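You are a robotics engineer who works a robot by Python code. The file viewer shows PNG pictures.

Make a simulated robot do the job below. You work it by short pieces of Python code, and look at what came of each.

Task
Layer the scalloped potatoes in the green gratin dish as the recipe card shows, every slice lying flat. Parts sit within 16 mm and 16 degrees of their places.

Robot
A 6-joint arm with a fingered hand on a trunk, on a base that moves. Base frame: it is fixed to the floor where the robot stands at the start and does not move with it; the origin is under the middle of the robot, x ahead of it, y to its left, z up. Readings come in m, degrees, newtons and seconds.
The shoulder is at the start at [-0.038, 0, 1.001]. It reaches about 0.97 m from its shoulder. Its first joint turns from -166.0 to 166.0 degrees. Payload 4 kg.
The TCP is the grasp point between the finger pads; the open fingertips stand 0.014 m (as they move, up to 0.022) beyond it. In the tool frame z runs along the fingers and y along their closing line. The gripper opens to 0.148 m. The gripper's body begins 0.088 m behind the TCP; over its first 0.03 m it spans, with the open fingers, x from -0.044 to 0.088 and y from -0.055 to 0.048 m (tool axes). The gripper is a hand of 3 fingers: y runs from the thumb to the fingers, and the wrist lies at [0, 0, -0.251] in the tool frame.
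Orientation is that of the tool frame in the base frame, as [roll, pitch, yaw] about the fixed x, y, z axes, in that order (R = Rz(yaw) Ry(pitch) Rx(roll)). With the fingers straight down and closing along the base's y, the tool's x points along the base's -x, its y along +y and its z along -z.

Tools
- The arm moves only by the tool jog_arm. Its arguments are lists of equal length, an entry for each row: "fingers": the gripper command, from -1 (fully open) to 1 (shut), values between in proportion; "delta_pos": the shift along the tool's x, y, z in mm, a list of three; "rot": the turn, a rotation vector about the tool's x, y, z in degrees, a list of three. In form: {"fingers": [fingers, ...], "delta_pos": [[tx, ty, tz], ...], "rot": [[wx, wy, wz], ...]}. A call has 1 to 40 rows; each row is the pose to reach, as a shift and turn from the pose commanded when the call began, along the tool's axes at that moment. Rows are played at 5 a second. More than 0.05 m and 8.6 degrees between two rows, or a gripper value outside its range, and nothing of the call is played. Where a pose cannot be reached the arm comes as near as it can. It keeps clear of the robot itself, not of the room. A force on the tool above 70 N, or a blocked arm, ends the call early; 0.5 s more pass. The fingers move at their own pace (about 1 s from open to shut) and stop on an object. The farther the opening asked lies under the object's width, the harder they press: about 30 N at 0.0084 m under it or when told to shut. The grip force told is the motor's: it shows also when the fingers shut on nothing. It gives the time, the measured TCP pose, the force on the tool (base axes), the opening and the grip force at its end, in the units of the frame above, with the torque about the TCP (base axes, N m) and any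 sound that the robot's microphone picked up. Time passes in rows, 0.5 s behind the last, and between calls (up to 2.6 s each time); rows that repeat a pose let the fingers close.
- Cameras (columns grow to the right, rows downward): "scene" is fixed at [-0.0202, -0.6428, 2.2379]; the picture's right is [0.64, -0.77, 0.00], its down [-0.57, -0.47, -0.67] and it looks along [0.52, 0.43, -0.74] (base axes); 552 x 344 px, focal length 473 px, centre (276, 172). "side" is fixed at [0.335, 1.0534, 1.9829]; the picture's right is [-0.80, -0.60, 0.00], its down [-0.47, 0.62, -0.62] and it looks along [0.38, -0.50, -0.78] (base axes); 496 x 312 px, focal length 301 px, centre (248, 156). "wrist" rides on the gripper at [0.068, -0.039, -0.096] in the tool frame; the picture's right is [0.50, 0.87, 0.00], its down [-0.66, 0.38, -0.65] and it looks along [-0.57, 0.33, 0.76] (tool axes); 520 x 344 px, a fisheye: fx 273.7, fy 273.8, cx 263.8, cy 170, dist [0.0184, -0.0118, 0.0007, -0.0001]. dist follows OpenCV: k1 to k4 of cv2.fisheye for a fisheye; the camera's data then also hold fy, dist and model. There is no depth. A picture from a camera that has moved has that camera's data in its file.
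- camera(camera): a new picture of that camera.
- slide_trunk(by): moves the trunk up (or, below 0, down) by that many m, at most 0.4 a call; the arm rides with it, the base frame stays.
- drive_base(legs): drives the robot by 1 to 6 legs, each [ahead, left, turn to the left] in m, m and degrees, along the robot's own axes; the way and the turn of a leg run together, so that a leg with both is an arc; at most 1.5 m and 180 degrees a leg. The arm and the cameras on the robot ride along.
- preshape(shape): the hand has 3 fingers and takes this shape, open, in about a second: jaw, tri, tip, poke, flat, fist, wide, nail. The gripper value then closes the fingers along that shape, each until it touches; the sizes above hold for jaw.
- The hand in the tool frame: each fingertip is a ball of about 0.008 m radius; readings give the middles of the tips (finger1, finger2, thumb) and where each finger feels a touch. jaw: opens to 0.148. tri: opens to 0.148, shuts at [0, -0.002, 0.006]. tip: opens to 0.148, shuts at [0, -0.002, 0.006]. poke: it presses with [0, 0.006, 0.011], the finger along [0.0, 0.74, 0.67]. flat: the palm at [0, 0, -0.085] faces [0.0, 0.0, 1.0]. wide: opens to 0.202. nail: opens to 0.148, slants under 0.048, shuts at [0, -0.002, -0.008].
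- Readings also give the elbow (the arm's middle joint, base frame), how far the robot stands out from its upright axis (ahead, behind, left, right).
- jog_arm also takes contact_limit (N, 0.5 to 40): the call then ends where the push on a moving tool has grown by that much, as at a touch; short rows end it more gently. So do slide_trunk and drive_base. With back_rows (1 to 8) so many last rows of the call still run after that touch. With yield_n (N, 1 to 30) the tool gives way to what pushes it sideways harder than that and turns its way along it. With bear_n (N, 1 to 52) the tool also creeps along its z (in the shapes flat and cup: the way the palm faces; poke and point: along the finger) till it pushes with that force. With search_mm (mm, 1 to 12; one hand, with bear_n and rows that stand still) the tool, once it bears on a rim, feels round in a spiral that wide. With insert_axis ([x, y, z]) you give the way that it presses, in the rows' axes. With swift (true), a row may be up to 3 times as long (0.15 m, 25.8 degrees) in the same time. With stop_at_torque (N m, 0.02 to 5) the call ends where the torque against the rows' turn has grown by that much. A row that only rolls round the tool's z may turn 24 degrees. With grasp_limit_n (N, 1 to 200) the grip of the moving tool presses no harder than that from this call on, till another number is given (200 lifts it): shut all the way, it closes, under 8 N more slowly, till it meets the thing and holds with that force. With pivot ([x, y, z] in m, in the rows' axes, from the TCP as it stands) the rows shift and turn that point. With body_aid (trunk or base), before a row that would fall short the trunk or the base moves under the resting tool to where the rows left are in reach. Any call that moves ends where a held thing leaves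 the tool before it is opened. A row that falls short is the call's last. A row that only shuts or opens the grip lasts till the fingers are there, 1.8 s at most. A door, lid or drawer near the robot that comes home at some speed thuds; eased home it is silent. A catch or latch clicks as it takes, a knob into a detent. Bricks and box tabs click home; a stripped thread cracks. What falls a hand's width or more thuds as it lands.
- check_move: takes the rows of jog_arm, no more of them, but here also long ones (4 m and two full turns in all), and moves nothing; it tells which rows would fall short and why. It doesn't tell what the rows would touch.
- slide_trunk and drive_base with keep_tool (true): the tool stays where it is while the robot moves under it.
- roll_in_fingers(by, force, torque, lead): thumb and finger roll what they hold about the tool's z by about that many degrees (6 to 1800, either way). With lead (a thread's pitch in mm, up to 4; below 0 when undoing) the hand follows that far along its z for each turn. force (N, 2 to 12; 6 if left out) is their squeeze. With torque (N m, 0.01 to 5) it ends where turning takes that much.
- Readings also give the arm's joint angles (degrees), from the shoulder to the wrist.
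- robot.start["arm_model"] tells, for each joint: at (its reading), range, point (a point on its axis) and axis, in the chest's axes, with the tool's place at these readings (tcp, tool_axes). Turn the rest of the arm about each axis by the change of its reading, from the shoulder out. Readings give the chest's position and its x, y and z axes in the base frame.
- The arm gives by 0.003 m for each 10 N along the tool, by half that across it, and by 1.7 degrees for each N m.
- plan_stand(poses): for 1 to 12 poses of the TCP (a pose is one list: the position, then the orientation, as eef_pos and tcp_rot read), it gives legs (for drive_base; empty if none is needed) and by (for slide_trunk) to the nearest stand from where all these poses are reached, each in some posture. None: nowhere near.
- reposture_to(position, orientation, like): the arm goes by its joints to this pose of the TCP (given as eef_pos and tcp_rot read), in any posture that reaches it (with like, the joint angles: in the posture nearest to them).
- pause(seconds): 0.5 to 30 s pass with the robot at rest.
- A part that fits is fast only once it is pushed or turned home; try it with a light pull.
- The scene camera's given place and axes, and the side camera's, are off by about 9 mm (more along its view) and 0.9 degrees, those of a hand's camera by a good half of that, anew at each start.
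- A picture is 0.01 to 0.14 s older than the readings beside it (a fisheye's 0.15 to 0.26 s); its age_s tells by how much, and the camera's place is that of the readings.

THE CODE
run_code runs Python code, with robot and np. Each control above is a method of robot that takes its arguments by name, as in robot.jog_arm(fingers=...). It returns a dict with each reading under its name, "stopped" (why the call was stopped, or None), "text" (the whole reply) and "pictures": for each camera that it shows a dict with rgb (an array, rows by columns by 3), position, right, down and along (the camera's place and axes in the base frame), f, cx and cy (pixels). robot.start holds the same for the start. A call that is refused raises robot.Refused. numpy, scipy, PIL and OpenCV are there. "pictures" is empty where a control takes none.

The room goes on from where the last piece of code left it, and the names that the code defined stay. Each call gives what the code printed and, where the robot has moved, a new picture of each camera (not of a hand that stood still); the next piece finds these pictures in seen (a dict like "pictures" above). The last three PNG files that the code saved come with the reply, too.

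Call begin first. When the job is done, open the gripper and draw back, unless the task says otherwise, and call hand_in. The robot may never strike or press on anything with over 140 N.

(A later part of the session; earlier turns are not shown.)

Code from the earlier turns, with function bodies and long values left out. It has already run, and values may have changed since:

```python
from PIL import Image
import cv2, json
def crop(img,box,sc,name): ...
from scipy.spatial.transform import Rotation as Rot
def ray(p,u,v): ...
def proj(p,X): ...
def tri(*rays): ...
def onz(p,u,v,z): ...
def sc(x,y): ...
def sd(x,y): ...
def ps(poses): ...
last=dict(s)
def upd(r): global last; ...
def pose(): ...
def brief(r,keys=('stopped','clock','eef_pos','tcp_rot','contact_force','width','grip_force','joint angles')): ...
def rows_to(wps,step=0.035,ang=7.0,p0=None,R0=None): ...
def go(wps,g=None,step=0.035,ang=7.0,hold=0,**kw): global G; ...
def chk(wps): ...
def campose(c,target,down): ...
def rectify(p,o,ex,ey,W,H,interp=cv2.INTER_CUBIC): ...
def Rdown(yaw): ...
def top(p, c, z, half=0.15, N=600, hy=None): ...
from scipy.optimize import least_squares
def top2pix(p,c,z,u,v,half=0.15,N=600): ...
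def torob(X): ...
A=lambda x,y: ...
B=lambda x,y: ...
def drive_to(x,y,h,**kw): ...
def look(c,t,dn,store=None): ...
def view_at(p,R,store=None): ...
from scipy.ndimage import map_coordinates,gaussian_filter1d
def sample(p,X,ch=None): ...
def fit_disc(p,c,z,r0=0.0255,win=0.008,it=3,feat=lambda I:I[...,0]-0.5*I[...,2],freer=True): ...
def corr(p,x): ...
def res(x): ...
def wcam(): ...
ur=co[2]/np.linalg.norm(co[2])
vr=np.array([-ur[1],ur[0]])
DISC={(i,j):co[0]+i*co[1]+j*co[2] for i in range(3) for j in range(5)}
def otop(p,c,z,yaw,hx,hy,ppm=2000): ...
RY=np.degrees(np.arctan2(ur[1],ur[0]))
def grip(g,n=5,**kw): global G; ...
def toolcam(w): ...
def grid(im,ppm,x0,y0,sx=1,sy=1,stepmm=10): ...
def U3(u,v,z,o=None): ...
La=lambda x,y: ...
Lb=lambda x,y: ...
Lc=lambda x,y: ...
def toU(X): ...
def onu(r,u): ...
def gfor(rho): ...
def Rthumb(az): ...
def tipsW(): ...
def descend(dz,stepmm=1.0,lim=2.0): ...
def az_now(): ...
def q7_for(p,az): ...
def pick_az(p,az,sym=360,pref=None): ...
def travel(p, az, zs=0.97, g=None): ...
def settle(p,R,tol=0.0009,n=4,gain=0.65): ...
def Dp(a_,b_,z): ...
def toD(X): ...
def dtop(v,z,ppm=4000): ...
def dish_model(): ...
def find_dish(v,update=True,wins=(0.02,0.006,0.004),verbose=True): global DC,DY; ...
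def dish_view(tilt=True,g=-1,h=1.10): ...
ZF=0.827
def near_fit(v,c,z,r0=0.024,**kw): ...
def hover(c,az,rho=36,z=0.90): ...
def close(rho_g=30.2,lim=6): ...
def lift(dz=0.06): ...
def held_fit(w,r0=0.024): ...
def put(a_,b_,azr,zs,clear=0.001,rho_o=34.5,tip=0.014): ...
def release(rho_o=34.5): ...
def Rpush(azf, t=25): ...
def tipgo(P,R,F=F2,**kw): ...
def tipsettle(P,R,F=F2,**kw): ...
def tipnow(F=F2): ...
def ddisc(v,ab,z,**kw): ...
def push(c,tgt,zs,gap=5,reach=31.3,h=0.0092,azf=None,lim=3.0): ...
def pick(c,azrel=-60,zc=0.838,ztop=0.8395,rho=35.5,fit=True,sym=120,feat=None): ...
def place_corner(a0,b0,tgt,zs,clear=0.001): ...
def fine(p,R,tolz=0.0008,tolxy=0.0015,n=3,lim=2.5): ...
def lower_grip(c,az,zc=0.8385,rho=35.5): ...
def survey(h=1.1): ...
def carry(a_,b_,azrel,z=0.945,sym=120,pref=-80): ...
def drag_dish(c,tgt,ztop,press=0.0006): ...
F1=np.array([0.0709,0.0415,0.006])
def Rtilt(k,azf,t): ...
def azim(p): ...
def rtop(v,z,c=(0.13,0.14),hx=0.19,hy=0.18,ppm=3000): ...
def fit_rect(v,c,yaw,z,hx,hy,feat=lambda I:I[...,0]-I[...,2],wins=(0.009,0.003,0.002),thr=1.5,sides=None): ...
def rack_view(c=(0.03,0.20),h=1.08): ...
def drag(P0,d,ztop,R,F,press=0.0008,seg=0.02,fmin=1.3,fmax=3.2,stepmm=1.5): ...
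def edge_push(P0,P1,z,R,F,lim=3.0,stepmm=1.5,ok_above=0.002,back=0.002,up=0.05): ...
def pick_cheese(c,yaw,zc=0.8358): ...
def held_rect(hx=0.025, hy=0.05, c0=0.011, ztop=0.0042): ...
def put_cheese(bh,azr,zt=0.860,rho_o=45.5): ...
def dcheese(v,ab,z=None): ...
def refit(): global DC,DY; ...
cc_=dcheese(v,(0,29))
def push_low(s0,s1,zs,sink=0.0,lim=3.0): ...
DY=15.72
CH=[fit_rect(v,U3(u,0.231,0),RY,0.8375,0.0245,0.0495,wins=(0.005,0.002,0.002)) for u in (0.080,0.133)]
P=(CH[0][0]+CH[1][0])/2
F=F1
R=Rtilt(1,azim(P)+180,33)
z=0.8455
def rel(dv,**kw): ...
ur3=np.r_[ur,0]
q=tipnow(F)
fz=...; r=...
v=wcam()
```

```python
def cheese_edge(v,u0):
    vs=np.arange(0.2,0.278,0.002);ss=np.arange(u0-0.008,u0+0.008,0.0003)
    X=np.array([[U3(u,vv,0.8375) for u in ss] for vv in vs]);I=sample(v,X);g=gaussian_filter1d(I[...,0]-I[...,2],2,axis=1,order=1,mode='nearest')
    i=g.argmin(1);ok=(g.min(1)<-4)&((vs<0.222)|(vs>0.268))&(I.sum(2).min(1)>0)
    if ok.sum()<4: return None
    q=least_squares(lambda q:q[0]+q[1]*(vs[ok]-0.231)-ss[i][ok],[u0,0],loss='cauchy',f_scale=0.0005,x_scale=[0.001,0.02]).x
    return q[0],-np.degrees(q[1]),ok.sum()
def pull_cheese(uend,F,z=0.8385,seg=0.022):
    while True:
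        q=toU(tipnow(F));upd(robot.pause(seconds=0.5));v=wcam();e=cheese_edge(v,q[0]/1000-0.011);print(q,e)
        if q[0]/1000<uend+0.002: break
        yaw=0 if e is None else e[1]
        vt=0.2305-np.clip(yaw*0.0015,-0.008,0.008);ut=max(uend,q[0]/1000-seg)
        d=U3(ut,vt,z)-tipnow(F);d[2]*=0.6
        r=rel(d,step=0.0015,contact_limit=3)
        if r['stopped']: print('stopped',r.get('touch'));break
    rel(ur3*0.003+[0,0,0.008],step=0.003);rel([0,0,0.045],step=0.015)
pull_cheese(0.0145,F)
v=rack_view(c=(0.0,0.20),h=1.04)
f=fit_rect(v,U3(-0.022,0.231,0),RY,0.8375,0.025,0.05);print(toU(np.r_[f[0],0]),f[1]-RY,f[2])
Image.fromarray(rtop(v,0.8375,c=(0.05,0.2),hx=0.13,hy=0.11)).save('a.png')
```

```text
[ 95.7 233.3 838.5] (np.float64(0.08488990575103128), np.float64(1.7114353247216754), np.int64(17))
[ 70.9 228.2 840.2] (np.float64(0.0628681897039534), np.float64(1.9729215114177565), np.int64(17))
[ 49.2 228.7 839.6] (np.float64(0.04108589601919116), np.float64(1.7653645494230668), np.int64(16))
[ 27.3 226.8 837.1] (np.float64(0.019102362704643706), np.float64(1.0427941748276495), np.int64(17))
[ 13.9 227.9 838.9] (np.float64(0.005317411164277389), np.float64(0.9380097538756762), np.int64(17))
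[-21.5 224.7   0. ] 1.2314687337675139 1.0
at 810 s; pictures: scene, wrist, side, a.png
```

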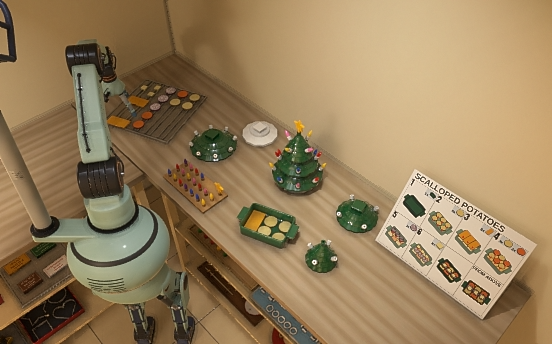

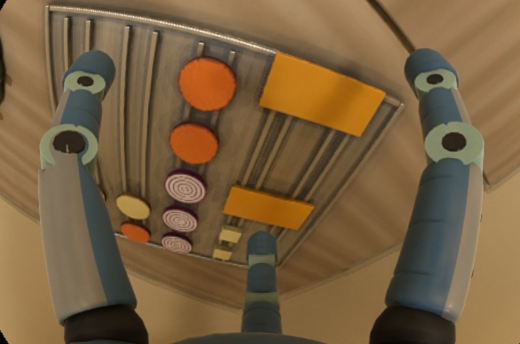

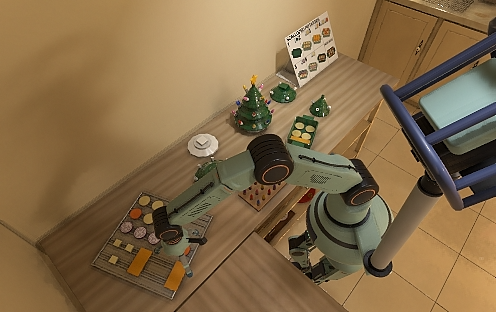

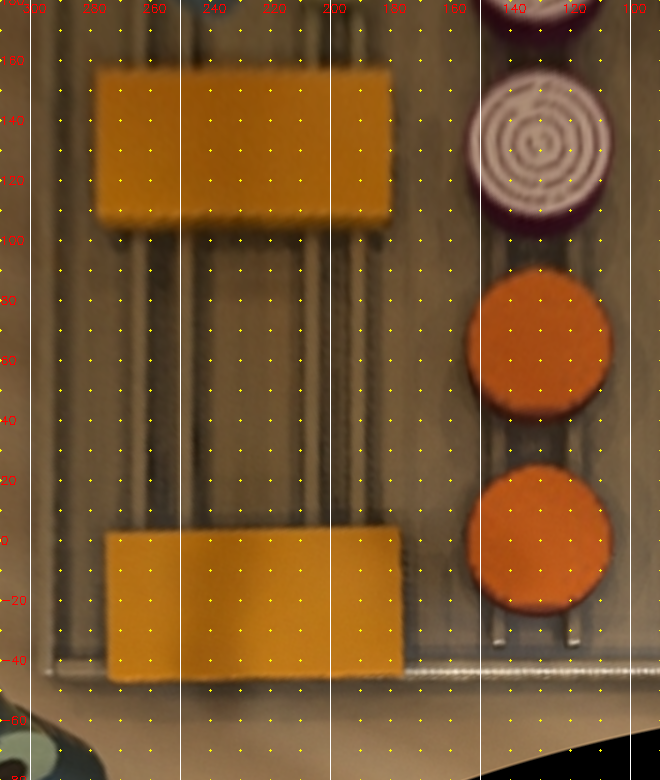

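```python
def pick_cheese(c,yaw,zc=0.8360):
    u=lambda y:np.array([np.cos(np.radians(y)),np.sin(np.radians(y))])
    az=pick_az(c,yaw-120,360,pref=-20)
    v=hover(c-u(yaw)*0.0115,az,rho=49,z=0.885)
    f=fit_rect(v,c,yaw,0.8375,0.025,0.05,wins=(0.005,0.003,0.002));print('seen',np.round((f[0]-c)*1000,1),round(f[1]-yaw,1),f[2])
    if f[2]<0.45: raise RuntimeError('unsure')
    c=f[0];az+=f[1]-yaw;yaw=f[1]
    r=lower_grip(c-u(yaw)*0.0115,az,zc=zc,rho=49)
    if pose()[0][2]-0.006>0.8378: raise RuntimeError('too high')
    r=close(rho_g=39.5,lim=4);lift(0.03);fh,q=held_rect(ztop=0.0055)
    if last['grip_force']<2 or fh[2]<0.5: raise RuntimeError('poor hold')
    p,R=pose();go([([p[0],p[1],0.97],R)],step=0.02);return fh
fh=pick_cheese(f[0],f[1])
azr,v=carry(0,-19,-210,sym=360)
fh,q=held_rect(ztop=0.0055);azr-=fh[1];assert abs(fh[0][1])<0.002
go([(Dp(0,-19,0.895),Rthumb(DY+azr))],step=0.02,hold=1)
assert put_cheese(-19,azr,zt=0.8615,rho_o=44.4)
v=survey();cc_=dcheese(v,(0,-30));print(cc_);Image.fromarray(dtop(v,ZF+0.010)).save('a.png')
```

```text
seen [-0.3  3.7] -0.1 0.9594594594594594
down [-0.1  0.4  0.2] False [-1.1  1.9 -2.1] [None, [-0.0432, 0.025, 0.0151], None]
closed 0.0653 4.3 [[0.0289, 0.0216, 0.0058], [-0.0332, 0.0187, 0.0087], [-0.0047, -0.0368, 0.0051]] [0.25, 0.04, 0.91] [0.7486, 0.9333, 0.8408]
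lifted None None 0.0658 4.6 [[0.0286, 0.0221, 0.0049], [-0.0323, 0.0177, 0.006], [-0.0061, -0.0375, 0.0047]]
held [10.5 -2.8] 0.4 0.69
dish not found
carry 0.0659 3.9
Traceback (most recent call last):
  File "code66", line 15, in <module>
    azr,v=carry(0,-19,-210,sym=360)
          ~~~~~^^^^^^^^^^^^^^^^^^^^
  File "code47", line 14, in carry
    if f is None or np.linalg.norm(f[0]-DC)>0.0055 or abs(f[1]-DY)>3: raise RuntimeError('dish moved?')
                                                                      ^^^^^^^^^^^^^^^^^^^^^^^^^^^^^^^^^
RuntimeError: dish moved?
at 832 s; pictures: scene, wrist, side
```

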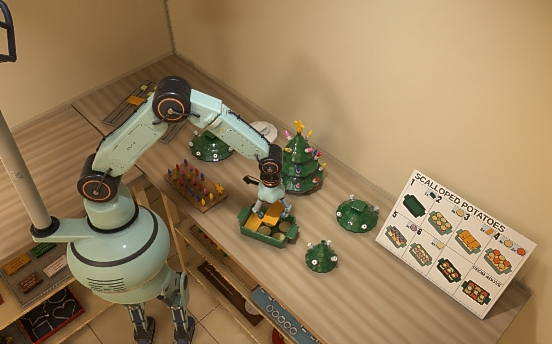

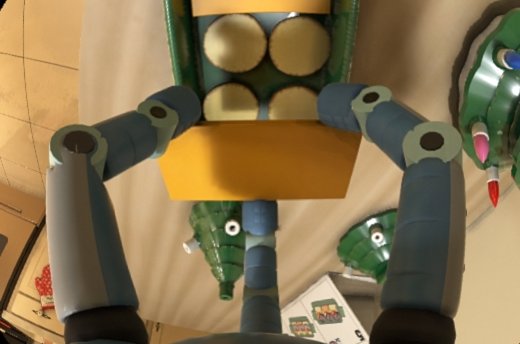

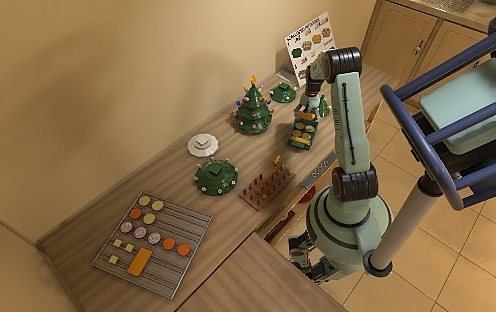

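```python
azr=-210;fh,q=held_rect(ztop=0.0055);azr-=fh[1];R=Rthumb(DY+azr)
go([(Dp(1,-19,0.893),R)],step=0.02,hold=1);print(settle(Dp(1,-19,0.886),R));upd(robot.pause(seconds=0.5))
v=wcam();f=find_dish(v,update=False)
Image.fromarray(np.hstack([dtop(v,0.868),dtop(v,pose()[0][2]-0.0055)])).save('a.png')
```

```text
held [13.8 -2. ] 1.4 0.8
[0.7 0.  0.4]
dish [0.7501 0.0394] 16.02 shift [ 1.  -4.2] 0.3 n 55 rms 0.68
at 834 s; pictures: scene, wrist, side, a.png
```

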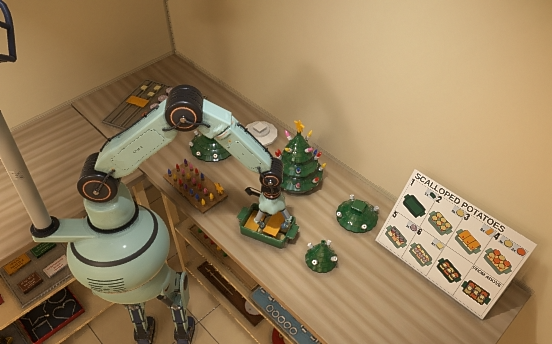

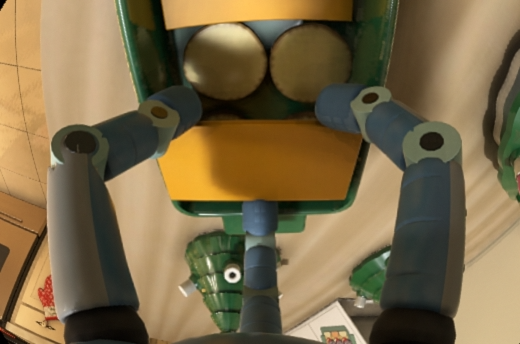

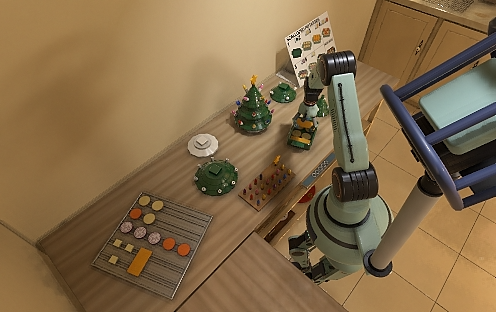

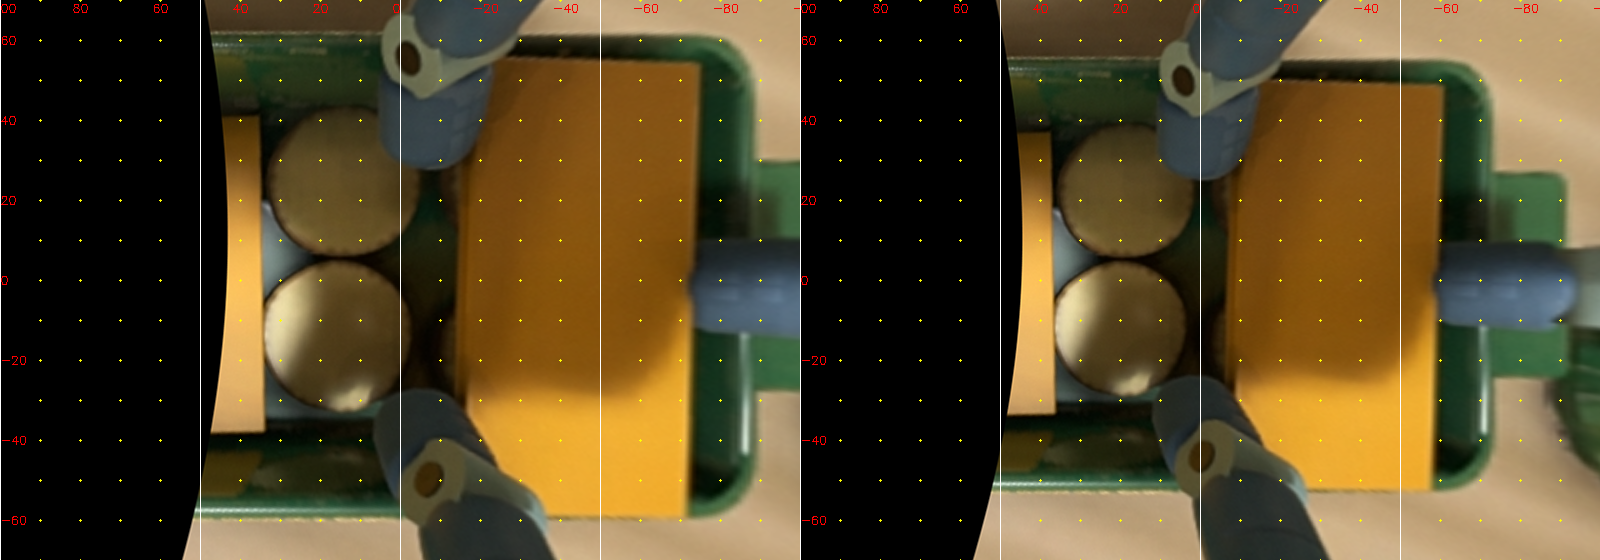

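```python
def lower_release(zt,rho_o):
    p,Q=pose();r=go([([p[0],p[1],zt],Q)],step=0.0015,contact_limit=2.5)
    print('down',bool(r['stopped']),np.round(toD(pose()[0]),1),pose()[0][2],r.get('touch'))
    if pose()[0][2]>zt+0.005: return False
    w0=wcam();r=grip(gfor(rho_o),4);print('open',r['width'],r.get('touch'),r.get('mean force'));w1=wcam()
    Image.fromarray(np.hstack([w0['rgb'],w1['rgb']])).save('b.png')
    p,Q=pose();go([(p+[0,0,0.012],Q)],step=0.004);go([([p[0],p[1],0.93],Q)],step=0.02);return True
p,Q=pose();go([(Dp(2.6,-19,0.882),Rot.from_euler('z',1.3,degrees=True)*Q)],hold=2);print(toD(pose()[0]),az_now()-DY)
assert lower_release(0.8615,44.6)
v=survey();cc_=dcheese(v,(0,-30));print(cc_);Image.fromarray(dtop(v,ZF+0.010)).save('a.png')
```

```text
[  0.965  -18.3477] -209.92034906709094
down True [ -0.  -19.2] 0.8648 [[0.0281, 0.021, 0.0059], [-0.0325, 0.0182, 0.0058], [-0.0062, -0.0344, 0.0058]]
open 0.0718 [None, [-0.0547, 0.0312, -0.0037], None] [-0.6, 1.43, 1.11]
dish [0.7489 0.0444] 15.73 shift [1.3 0.9] 0.01 n 138 rms 0.4
(array([ -0.7, -30.2]), np.float64(1.0), np.float64(0.97))
at 846 s; pictures: scene, wrist, side, b.png, a.png
```

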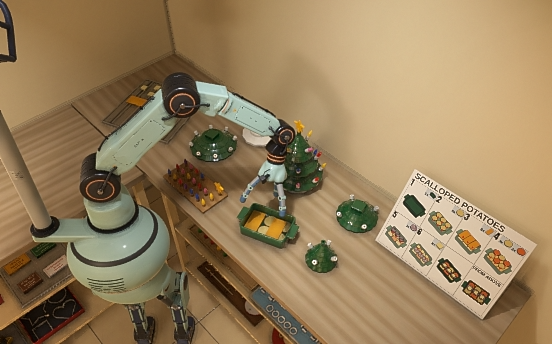

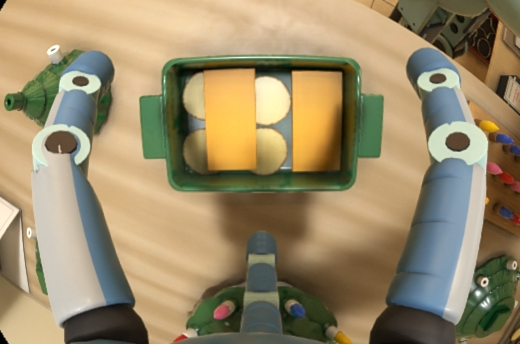

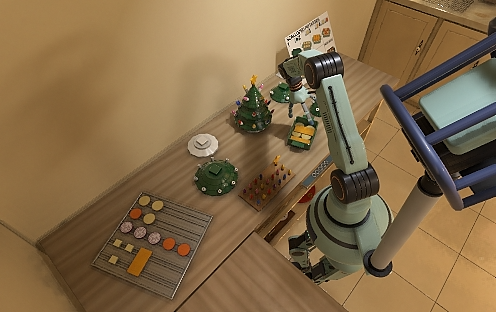

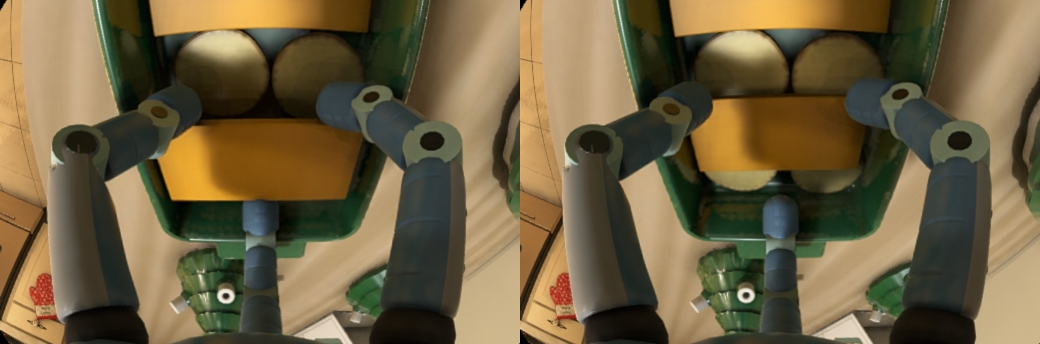

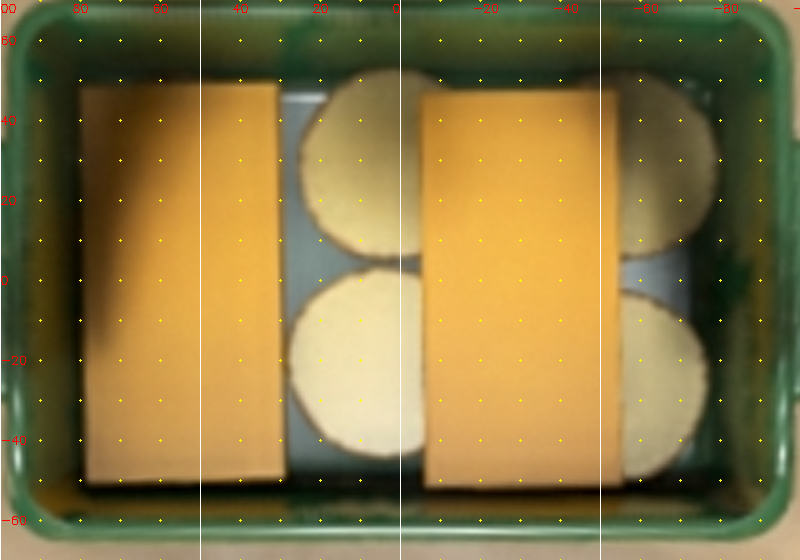

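```python
DC=np.array([0.7485,0.0434]);DY=15.75
push_low((0.5,5.0),(0.0,-54.5+24.5+6.5),ZF+0.006,sink=-0.0002)
v=survey();print(dcheese(v,(0,-52)),dcheese(v,(0,54)));Image.fromarray(dtop(v,ZF+0.010)).save('a.png')
```

```text
down False [1.7 7.2] -1.6 [None, [-0.0745, 0.0431, 0.0134], None]
pushed False [ -0.5 -24.4] 1.6 None [-0.2, 0.4, 0.1]
dish [0.7476 0.0428] 15.82 shift [-1.1 -0.4] 0.07 n 138 rms 0.36
(array([ -2.9, -54.6]), np.float64(-1.9), np.float64(0.88)) (array([-1.8, 54.9]), np.float64(-0.9), np.float64(0.79))
at 863 s; pictures: scene, wrist, side, a.png
```

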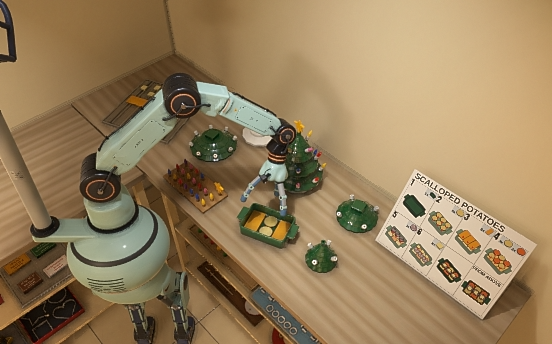

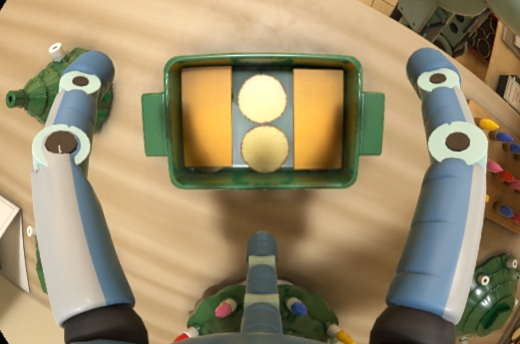

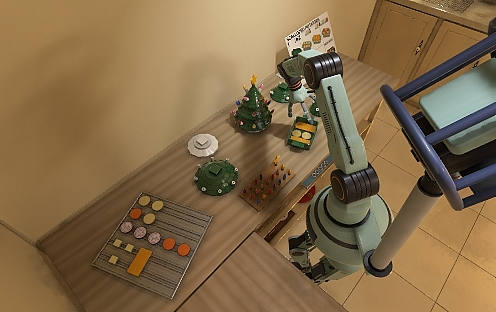

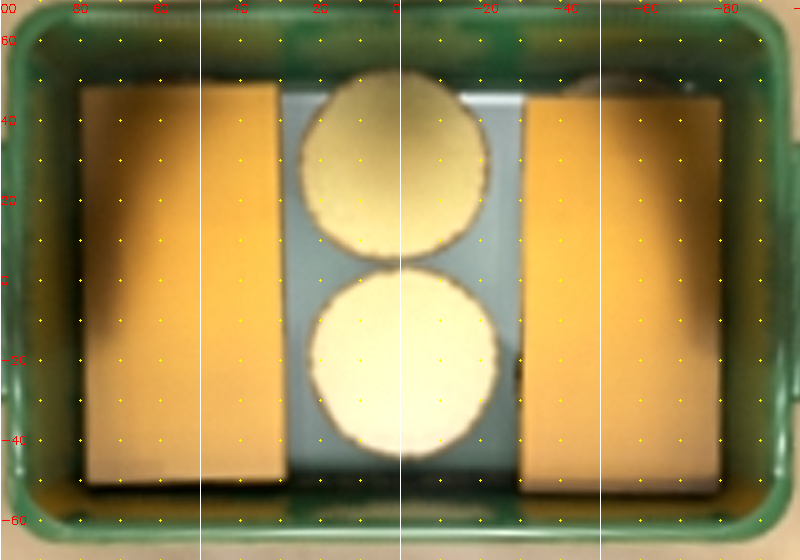

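```python
v=rack_view()
f=fit_rect(v,U3(0.133,0.231,0),RY,0.8375,0.0245,0.0495);print(toU(np.r_[f[0],0]),f[1]-RY,f[2])
P=f[0]+ur*(0.025+0.015);F=F1;R=Rtilt(1,azim(P)+180,43);z=0.8385
t=chk([(np.r_[P,z+0.04]-R.apply(F),R),(np.r_[P,z]-R.apply(F),R)]);print(t);assert 'every row' in t
tipgo([np.r_[P,z+0.045]],R,F,step=0.03);tipgo([np.r_[P,z+0.016]],R,F,step=0.015,hold=1);print(tipsettle(np.r_[P,z+0.013],R,F))
r=tipgo([np.r_[P,z]],R,F,step=0.001,contact_limit=2.2);print(r['stopped'],toU(tipnow(F)),r.get('touch'),last['joint angles'])
v=wcam();Image.fromarray(rtop(v,0.8375,c=(0.16,0.23),hx=0.08,hy=0.08,ppm=5000)).save('b.png')
```

```text
[134.6 230.6   0. ] -0.1799855577255407 1.0
every row is in reach
fingertips at the last pose, as now bent (base frame): [[0.948, 0.991, 0.839], [0.958, 1.105, 0.923], [1.06, 1.007, 0.924]]
[-2.1  0.6 -0.7]
None [175.5 230.8 837.6] None [-6.6, 69.3, 0.0, 43.3, -0.5, 18.9, -120.3]
at 880 s; pictures: scene, wrist, side, b.png
```

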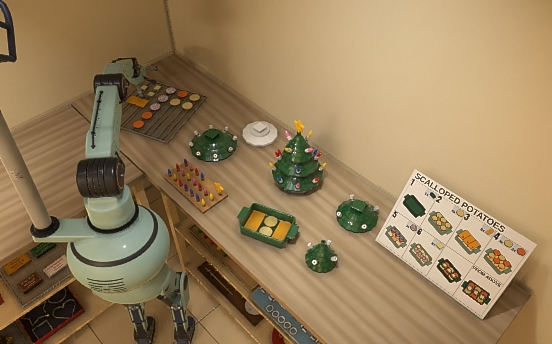

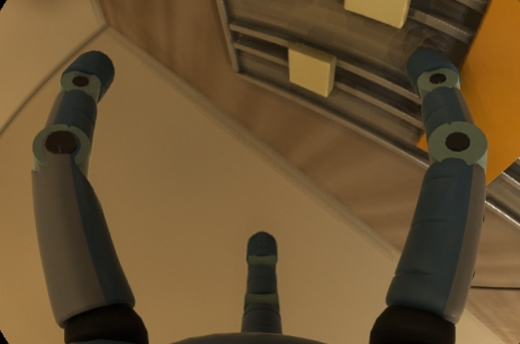

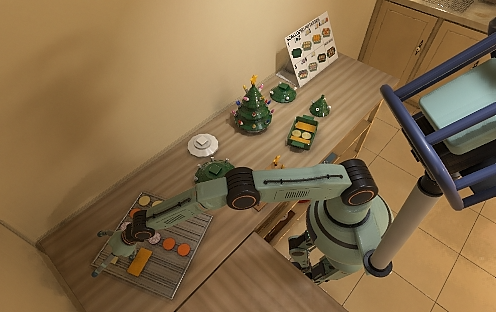

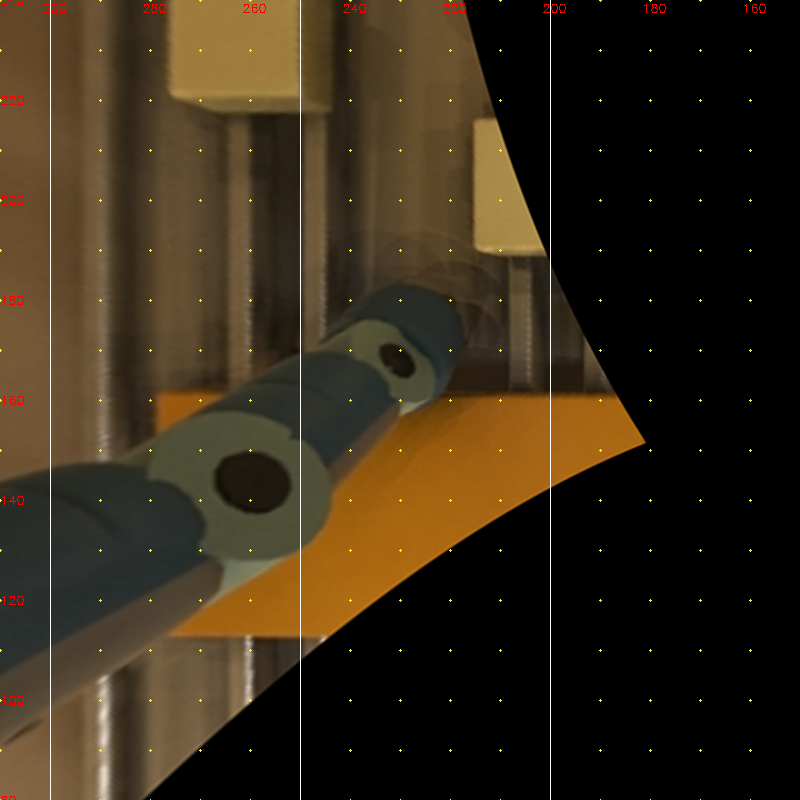

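```python
def pull_cheese(uend,F,z=0.8385,seg=0.022,t0=43):
    u0=toU(tipnow(F))[0]/1000
    while True:
        q=toU(tipnow(F));upd(robot.pause(seconds=0.5));v=wcam();e=cheese_edge(v,q[0]/1000-0.011);print(q,None if e is None else np.round(e,4),last['joint angles'][5])
        if q[0]/1000<uend+0.002: break
        yaw=0 if e is None else e[1]
        vt=0.2305-np.clip(yaw*0.0015,-0.008,0.008);ut=max(uend,q[0]/1000-seg)
        T=U3(ut,vt,z);T[2]=z+0.4*(q[2]/1000-z)
        R=Rtilt(1,azim(T)+180,max(25,t0-(u0-ut)*200))
        r=tipgo([T],R,F,step=0.0015,contact_limit=3)
        if r['stopped']: print('stopped',r.get('touch'));break
    rel(ur3*0.003+[0,0,0.008],step=0.003);rel([0,0,0.045],step=0.015)
pull_cheese(0.0135,F)
v=rack_view(c=(0.0,0.20),h=1.04)
f=fit_rect(v,U3(-0.022,0.229,0),RY,0.8375,0.025,0.05);print(toU(np.r_[f[0],0]),f[1]-RY,f[2])
Image.fromarray(rtop(v,0.8375,c=(0.05,0.2),hx=0.13,hy=0.11)).save('a.png')
```

```text
[175.5 230.8 837.6] [ 0.1612 -0.5113 17.    ] 18.8
[152.6 232.8 838.1] [ 0.1445 -1.197  17.    ] 22.7
[130.7 232.3 838. ] [ 0.1231 -0.7862 17.    ] 28.6
[109.3 230.5 838.9] [ 0.0986 -2.1939 17.    ] 33.8
[ 86.1 233.4 839.3] [ 0.0773 -2.5316 17.    ] 39.9
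[ 66.  233.3 838.1] [ 0.0566 -2.5573 17.    ] 34.5
[ 42.9 234.2 838. ] [ 0.0339 -1.9823 17.    ] 31.1
[ 20.5 234.3 840. ] [ 0.013  -1.9954 17.    ] 27.1
[ 14.2 234.3 839.2] [ 0.0068 -2.3775 17.    ] 26.1
[-19.6 235.1   0. ] -1.9607113611751465 1.0
at 915 s; pictures: scene, wrist, side, a.png
```

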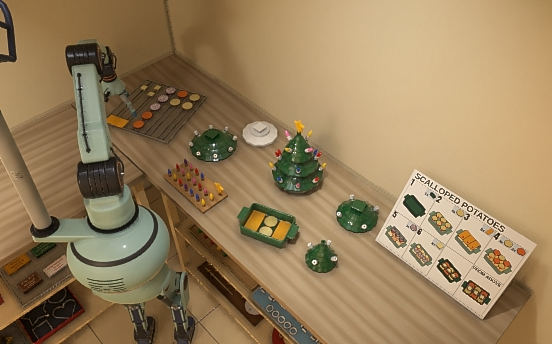

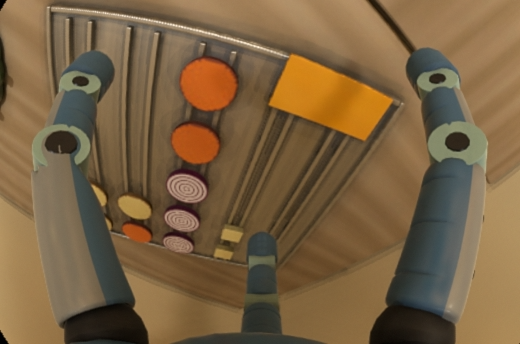

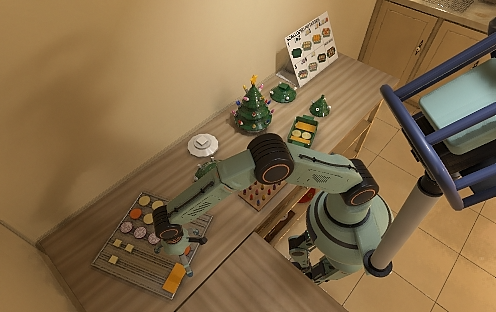

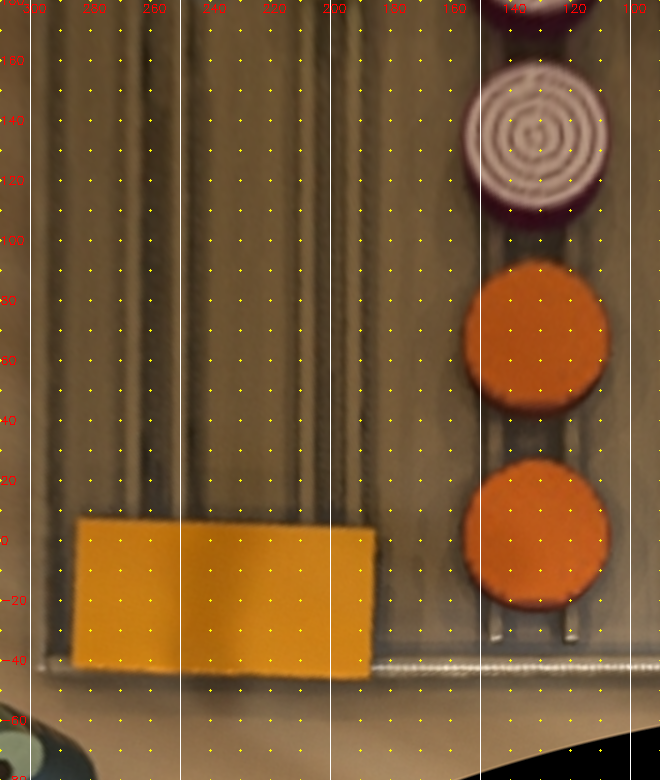

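```python
fh=pick_cheese(f[0],f[1],zc=0.8368)
azr=-210;travel(Dp(0,11,0.945),DY+azr)
fh,q=held_rect(ztop=0.0050);azr-=fh[1];R=Rthumb(DY+azr)
go([(Dp(0.5,11,0.895),R)],step=0.02,hold=1);print(settle(Dp(0.5,11,0.886),R));upd(robot.pause(seconds=0.5))
v=wcam();f=find_dish(v,update=False);print(toD(pose()[0]))
Image.fromarray(np.vstack([np.hstack([dtop(v,0.868),dtop(v,pose()[0][2]-0.005)]),np.hstack([dtop(v,0.8375)]*2)])).save('a.png')
```

```text
seen [-0.8  1.2] -0.0 0.9324324324324325
down [-0.2  1.4  0.3] False [0.7 0.5 0.5] None
closed 0.0652 3.6 [[0.0293, 0.0218, 0.0052], [-0.0314, 0.018, 0.0056], [-0.0052, -0.0369, 0.0062]] [-0.01, 0.2, 0.0] [0.7473, 0.9408, 0.8432]
lifted None None 0.0653 3.4 [[0.0286, 0.0218, 0.0059], [-0.0314, 0.0188, 0.0066], [-0.0058, -0.0359, 0.0068]]
held [ 8.1 -0.7] 0.5 0.73
held [ 9.6 -1. ] 0.6 0.54
[-1.4  0.9 -0.5]
dish [0.7489 0.0412] 15.95 shift [-0.2 -2.2] 0.2 n 66 rms 0.54
[-0.6049 12.2231]
at 941 s; pictures: scene, wrist, side, a.png
```

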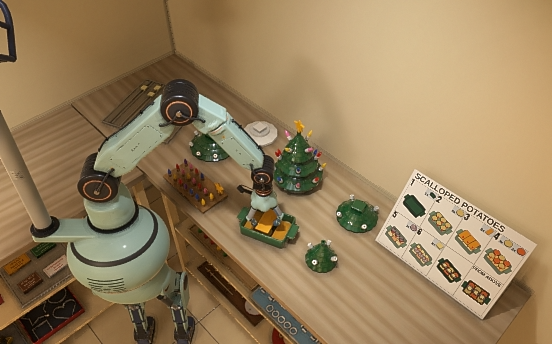

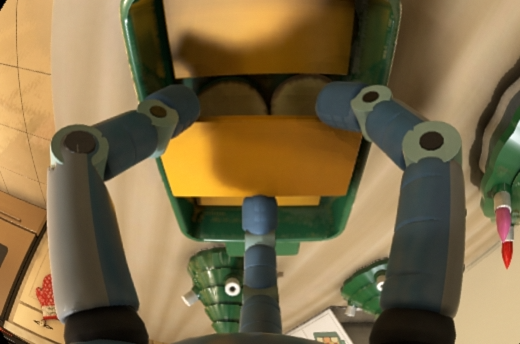

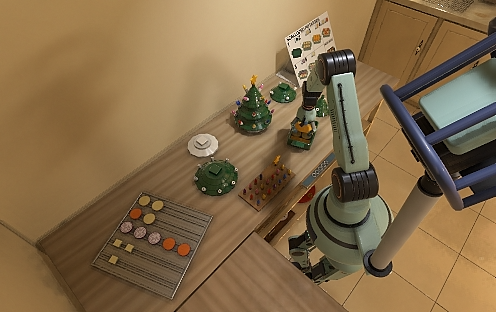

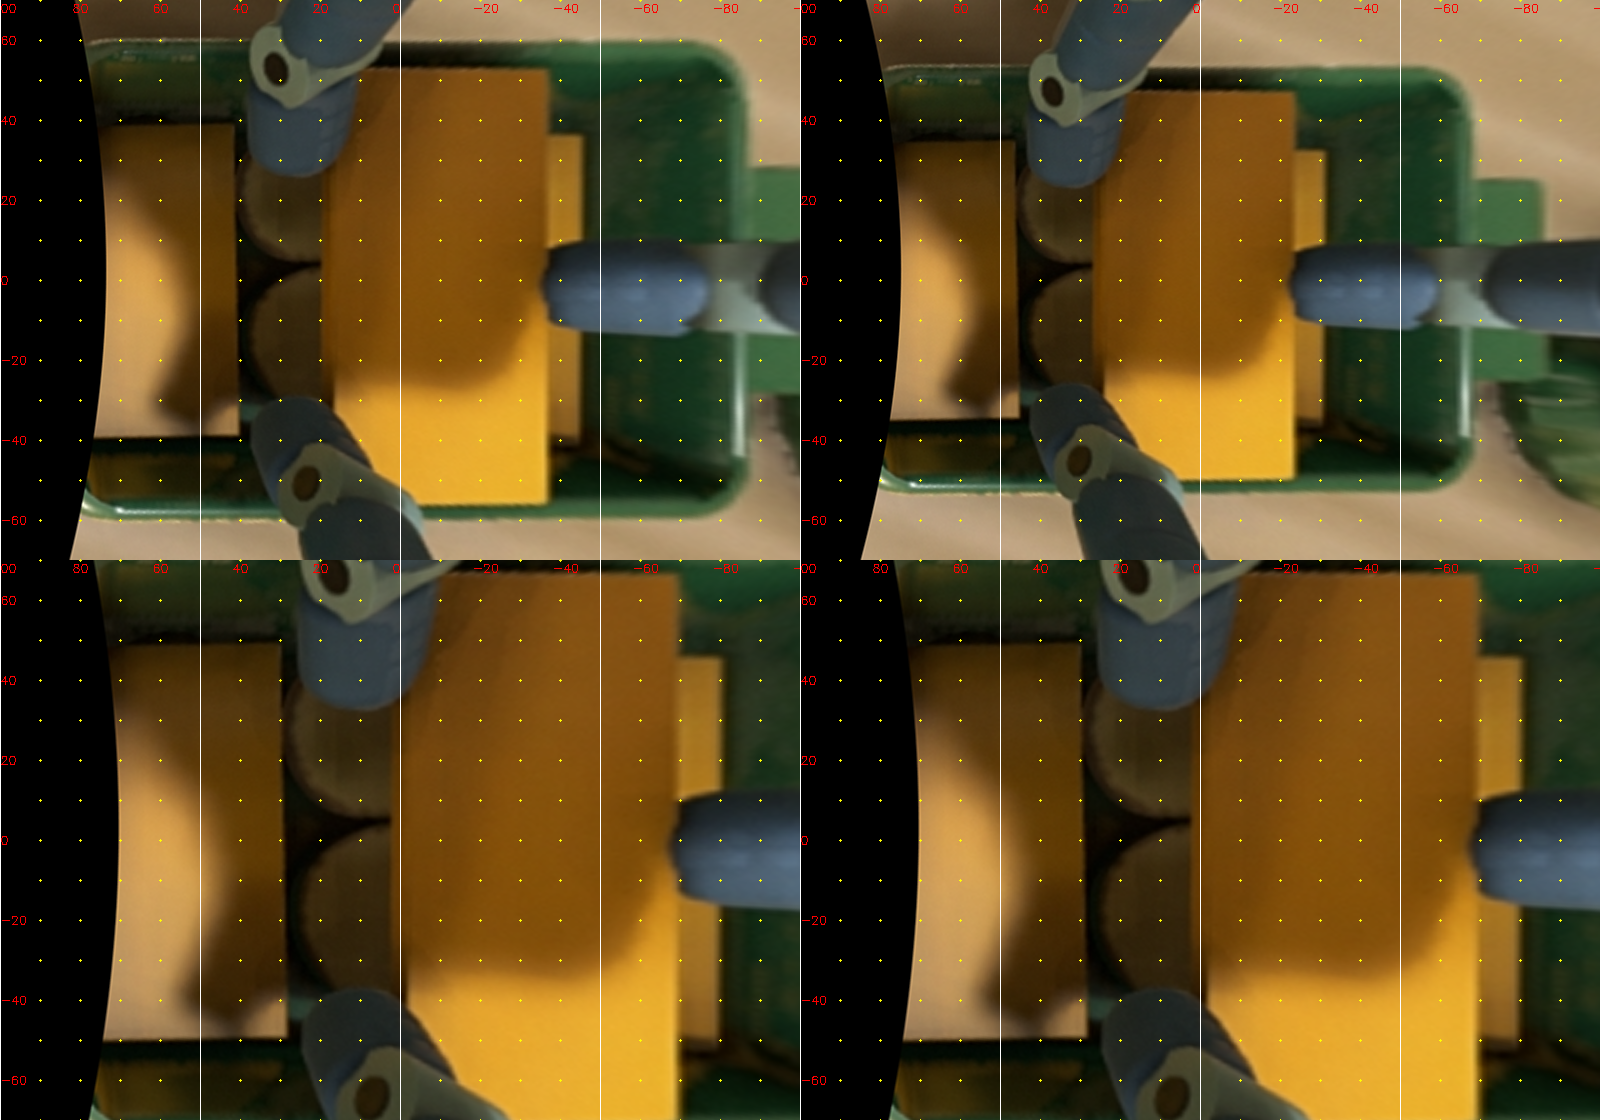

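```python
p,Q=pose();go([(p+(Dp(0.7,11.2,0.882)-p)*[0.8,0.8,1],Q)],hold=2);print(toD(pose()[0]),az_now()-DY)
assert lower_release(0.8605,44.2)
v=survey();print(dcheese(v,(0,0)));Image.fromarray(dtop(v,ZF+0.010)).save('a.png')
```

```text
[1.3003 9.4   ] -210.54999999999998
down False [ 2.3 10.3] 0.8618 [[0.0286, 0.0215, 0.0064], [-0.0319, 0.0182, 0.006], [-0.0064, -0.0362, 0.0055]]
open 0.0705 [[0.0524, 0.0328, -0.0086], None, None] [-1.72, -0.91, 0.29]
dish [0.7478 0.0433] 15.75 shift [-0.7  0.1] 0.0 n 150 rms 0.37
(array([ 0.3, -2.4]), np.float64(-0.3), np.float64(0.83))
at 954 s; pictures: scene, wrist, side, b.png, a.png
```

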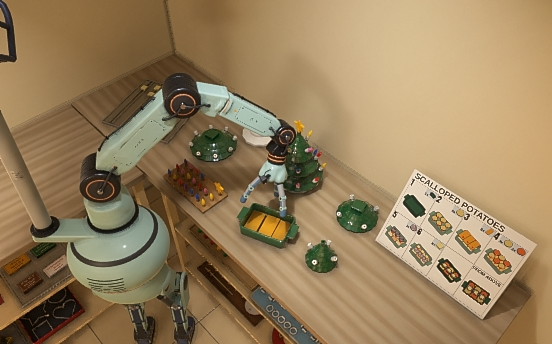

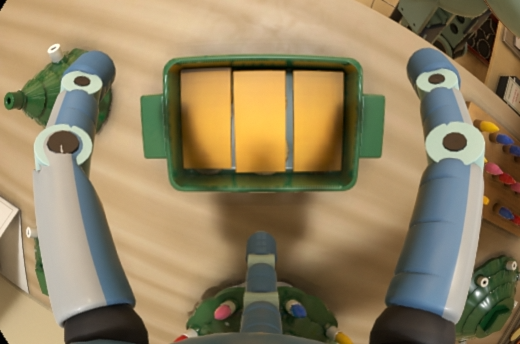

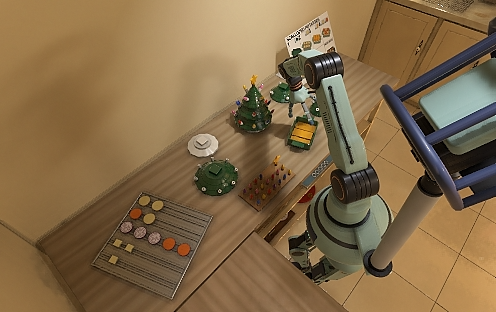

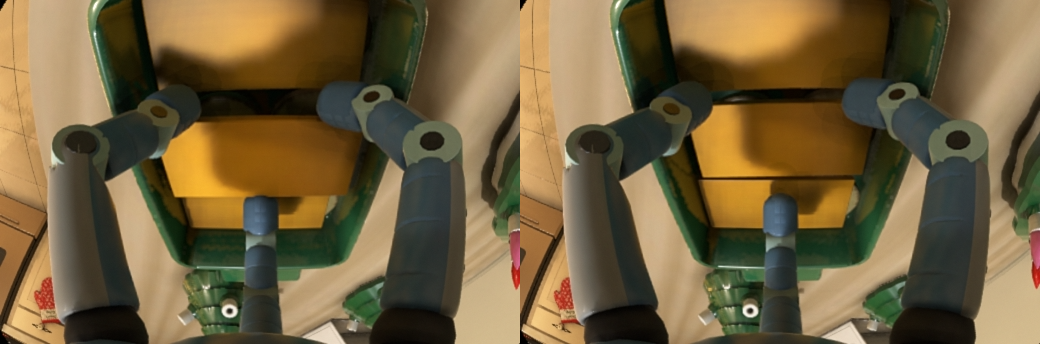

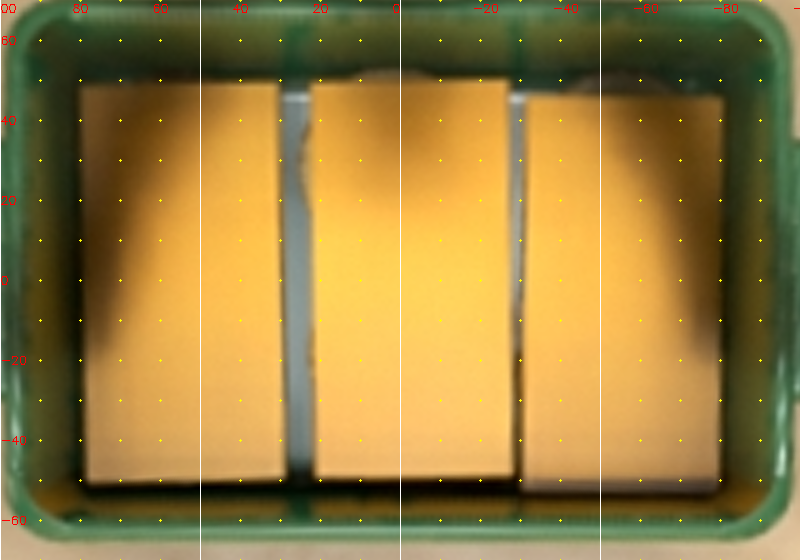

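```python
ZC=ZF+0.010
FS=lambda I:3*(I[...,0]-1.6*I[...,1])/(I[...,0]+20)*100
FP=lambda I:3*I[...,2]/(I[...,0]+20)*100
def place_corner(a0,b0,tgt,zs,feat,clear=0.002,h=0.0102):
    azr,v=carry(a0,b0,-180 if a0>0 else -120)
    if not put(a0,b0,azr,zs,clear,rho_o=34.2): raise RuntimeError('put')
    v=survey();c,q=ddisc(v,(a0,b0),zs+0.006,feat=feat);print('lies at',c,q);Image.fromarray(dtop(v,zs+0.006)).save('b.png')
    if q<0.5: raise RuntimeError('unsure')
    push(c,tgt,zs,h=h,reach=30.8)
    v=survey();print('now',ddisc(v,tgt,zs+0.006,feat=feat));Image.fromarray(dtop(v,zs+0.006)).save('a.png');return v
pick(DISC[(2,0)],zc=0.839,rho=35)
v=place_corner(17,26,(27,54),ZC,FS)
```

```text
seen (array([-0.7, -0.4]), np.float64(0.89))
down [ 0.2 -0.  -0.1] False [-0.9  0.7 -0.1] [[0.0276, 0.0212, 0.0138], None, None]
closed 0.0481 6.4 [[0.0211, 0.0116, 0.0053], [-0.0212, 0.0127, 0.0056], [-0.0003, -0.0244, 0.0059]] [0.49, -0.01, 0.25] [0.8052, 0.8481, 0.8446]
lifted None None 0.048 6.3 [[0.0216, 0.0128, 0.0042], [-0.0223, 0.0133, 0.0053], [-0.0002, -0.0251, 0.0055]]
dish [0.7481 0.0404] 15.98 shift [-1.2 -2.8] 0.23 n 72 rms 0.88
carry 0.0478 5.7
put [ 0.3 -0.2 -1. ] False [16.7 29.2] -0.0008 [[0.0217, 0.0135, 0.0061], [-0.0221, 0.0128, 0.0049], [0.0003, -0.0251, 0.0045]]
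open 0.0519 None [0.12, -0.03, 0.15]
dish [0.748  0.0424] 15.82 shift [-0.7 -0.8] 0.07 n 152 rms 0.39
lies at [15.582  28.2301] 0.5
push [-1.1 -0.1 -0.6] [ 1.  -0.6  0.4] False [-1.5  1.3  0.7] None
dish [0.7482 0.0423] 15.81 shift [-0.6 -1. ] 0.06 n 139 rms 0.43
now (array([28.1466, 55.496 ]), np.float64(0.3888888888888889))
at 1007 s; pictures: scene, wrist, side, b.png, a.png
```

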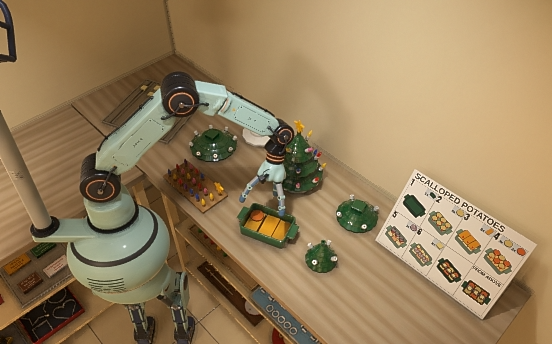

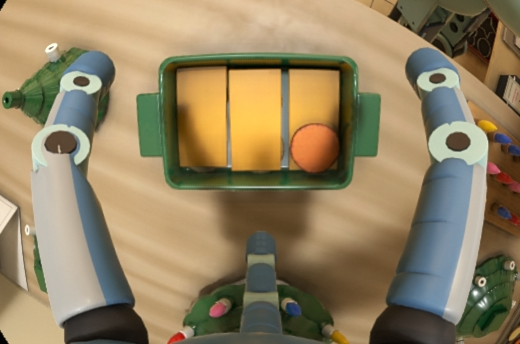

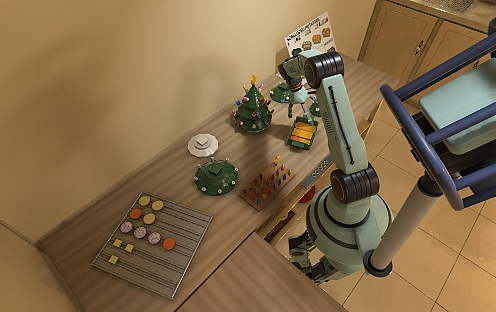

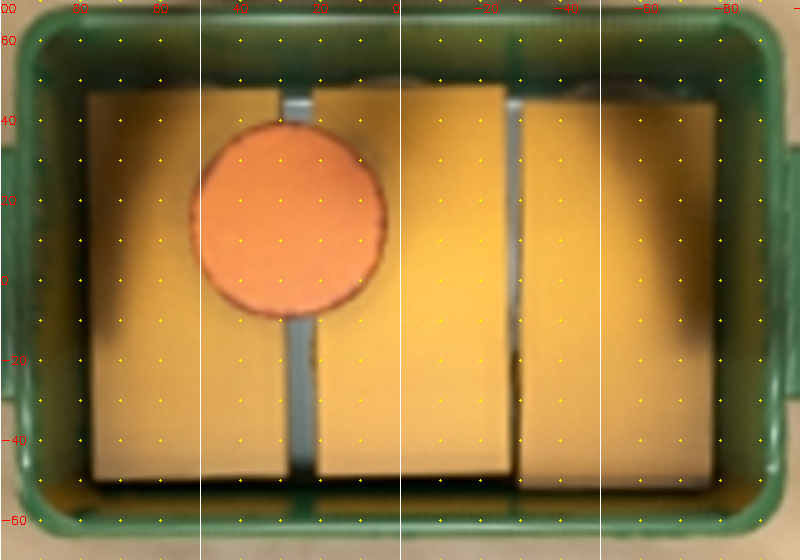

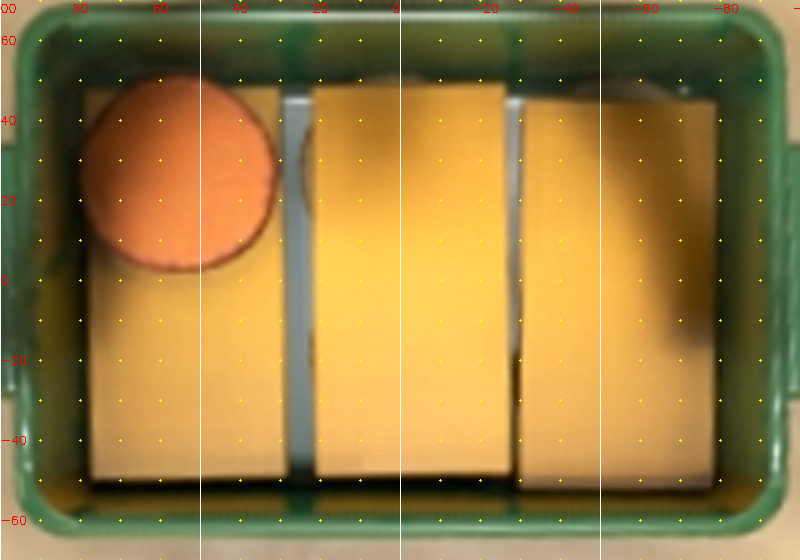

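```python
def ddisc(v,ab,z,feat=None,win=9,r=24.2):
    ppm=4;half=40;im=otop(v,Dp(*ab,0),z,DY,half/1000,half/1000,ppm*1000).astype(np.float32)
    L=np.log(im+20);L=cv2.GaussianBlur(L,(0,0),1.5)
    gx=cv2.Sobel(L,cv2.CV_32F,1,0);gy=cv2.Sobel(L,cv2.CV_32F,0,1)
    th=np.radians(np.arange(0,360,5));cs,sn=np.cos(th),np.sin(th)
    off=np.arange(-win,win+.01,0.25);DA,DB=np.meshgrid(off,off,indexing='ij');sc_=0
    for dr in (-0.75,0,0.75):
        px=np.round((half-DB[...,None]+(r+dr)*cs)*ppm-0.5).astype(int);py=np.round((half-DA[...,None]+(r+dr)*sn)*ppm-0.5).astype(int)
        g=np.abs(gx[py,px]*cs[:,None]+gy[py,px]*sn[:,None]).sum(-1);sc_=sc_+np.sqrt(np.minimum(g,1.0))
    S=sc_.mean(-1)/3;i=np.unravel_index(S.argmax(),S.shape)
    return np.array([ab[0]+DA[i],ab[1]+DB[i]]),round(float(S[i]),2)
print(ddisc(v,(25,52),ZC+0.006),ddisc(v,(-25,-30),ZC+0.006))
pick(DISC[(2,1)],zc=0.838)
v=place_corner(17,-26,(27,-53.5),ZC,None)
```

```text
(array([26.25, 55.5 ]), 0.91) (array([-32.25, -39.  ]), 0.41)
seen (array([1.8, 0.2]), np.float64(0.89))
down [0.  0.1 1.2] False [-0.6 -1.   1.4] None
closed 0.0469 6.1 [[0.0212, 0.0117, 0.0058], [-0.0212, 0.0128, 0.0058], [-0.0001, -0.0254, 0.0048]] [-0.07, -0.09, -0.01] [0.87, 0.8652, 0.8452]
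lifted None None 0.0469 5.6 [[0.0198, 0.0123, 0.0062], [-0.02, 0.0127, 0.0054], [-0.0005, -0.0249, 0.0055]]
dish [0.7487 0.0403] 14.5 shift [-0.6 -3.1] -1.25 n 39 rms 0.57
carry 0.0478 6.0
put [-0.2 -0.6  0.5] False [ 17.2 -28.6] 0.0014 [[0.0205, 0.0115, 0.0052], [-0.0208, 0.0124, 0.0048], [0.0002, -0.0255, 0.005]]
open 0.0512 None [0.07, 0.03, -0.02]
dish [0.7479 0.0438] 15.73 shift [-0.5  0.6] -0.02 n 137 rms 0.37
lies at [ 16.5  -27.25] 0.85
push [ 0.3 -0.2 -0.5] [0.7 1.8 2.6] True [-10.9  14.5  -1. ] None
dish [0.7485 0.0425] 15.71 shift [-0.3 -0.9] -0.04 n 138 rms 0.4
now (array([ 23.5, -44.5]), 0.53)
at 1057 s; pictures: scene, wrist, side, b.png, a.png
```

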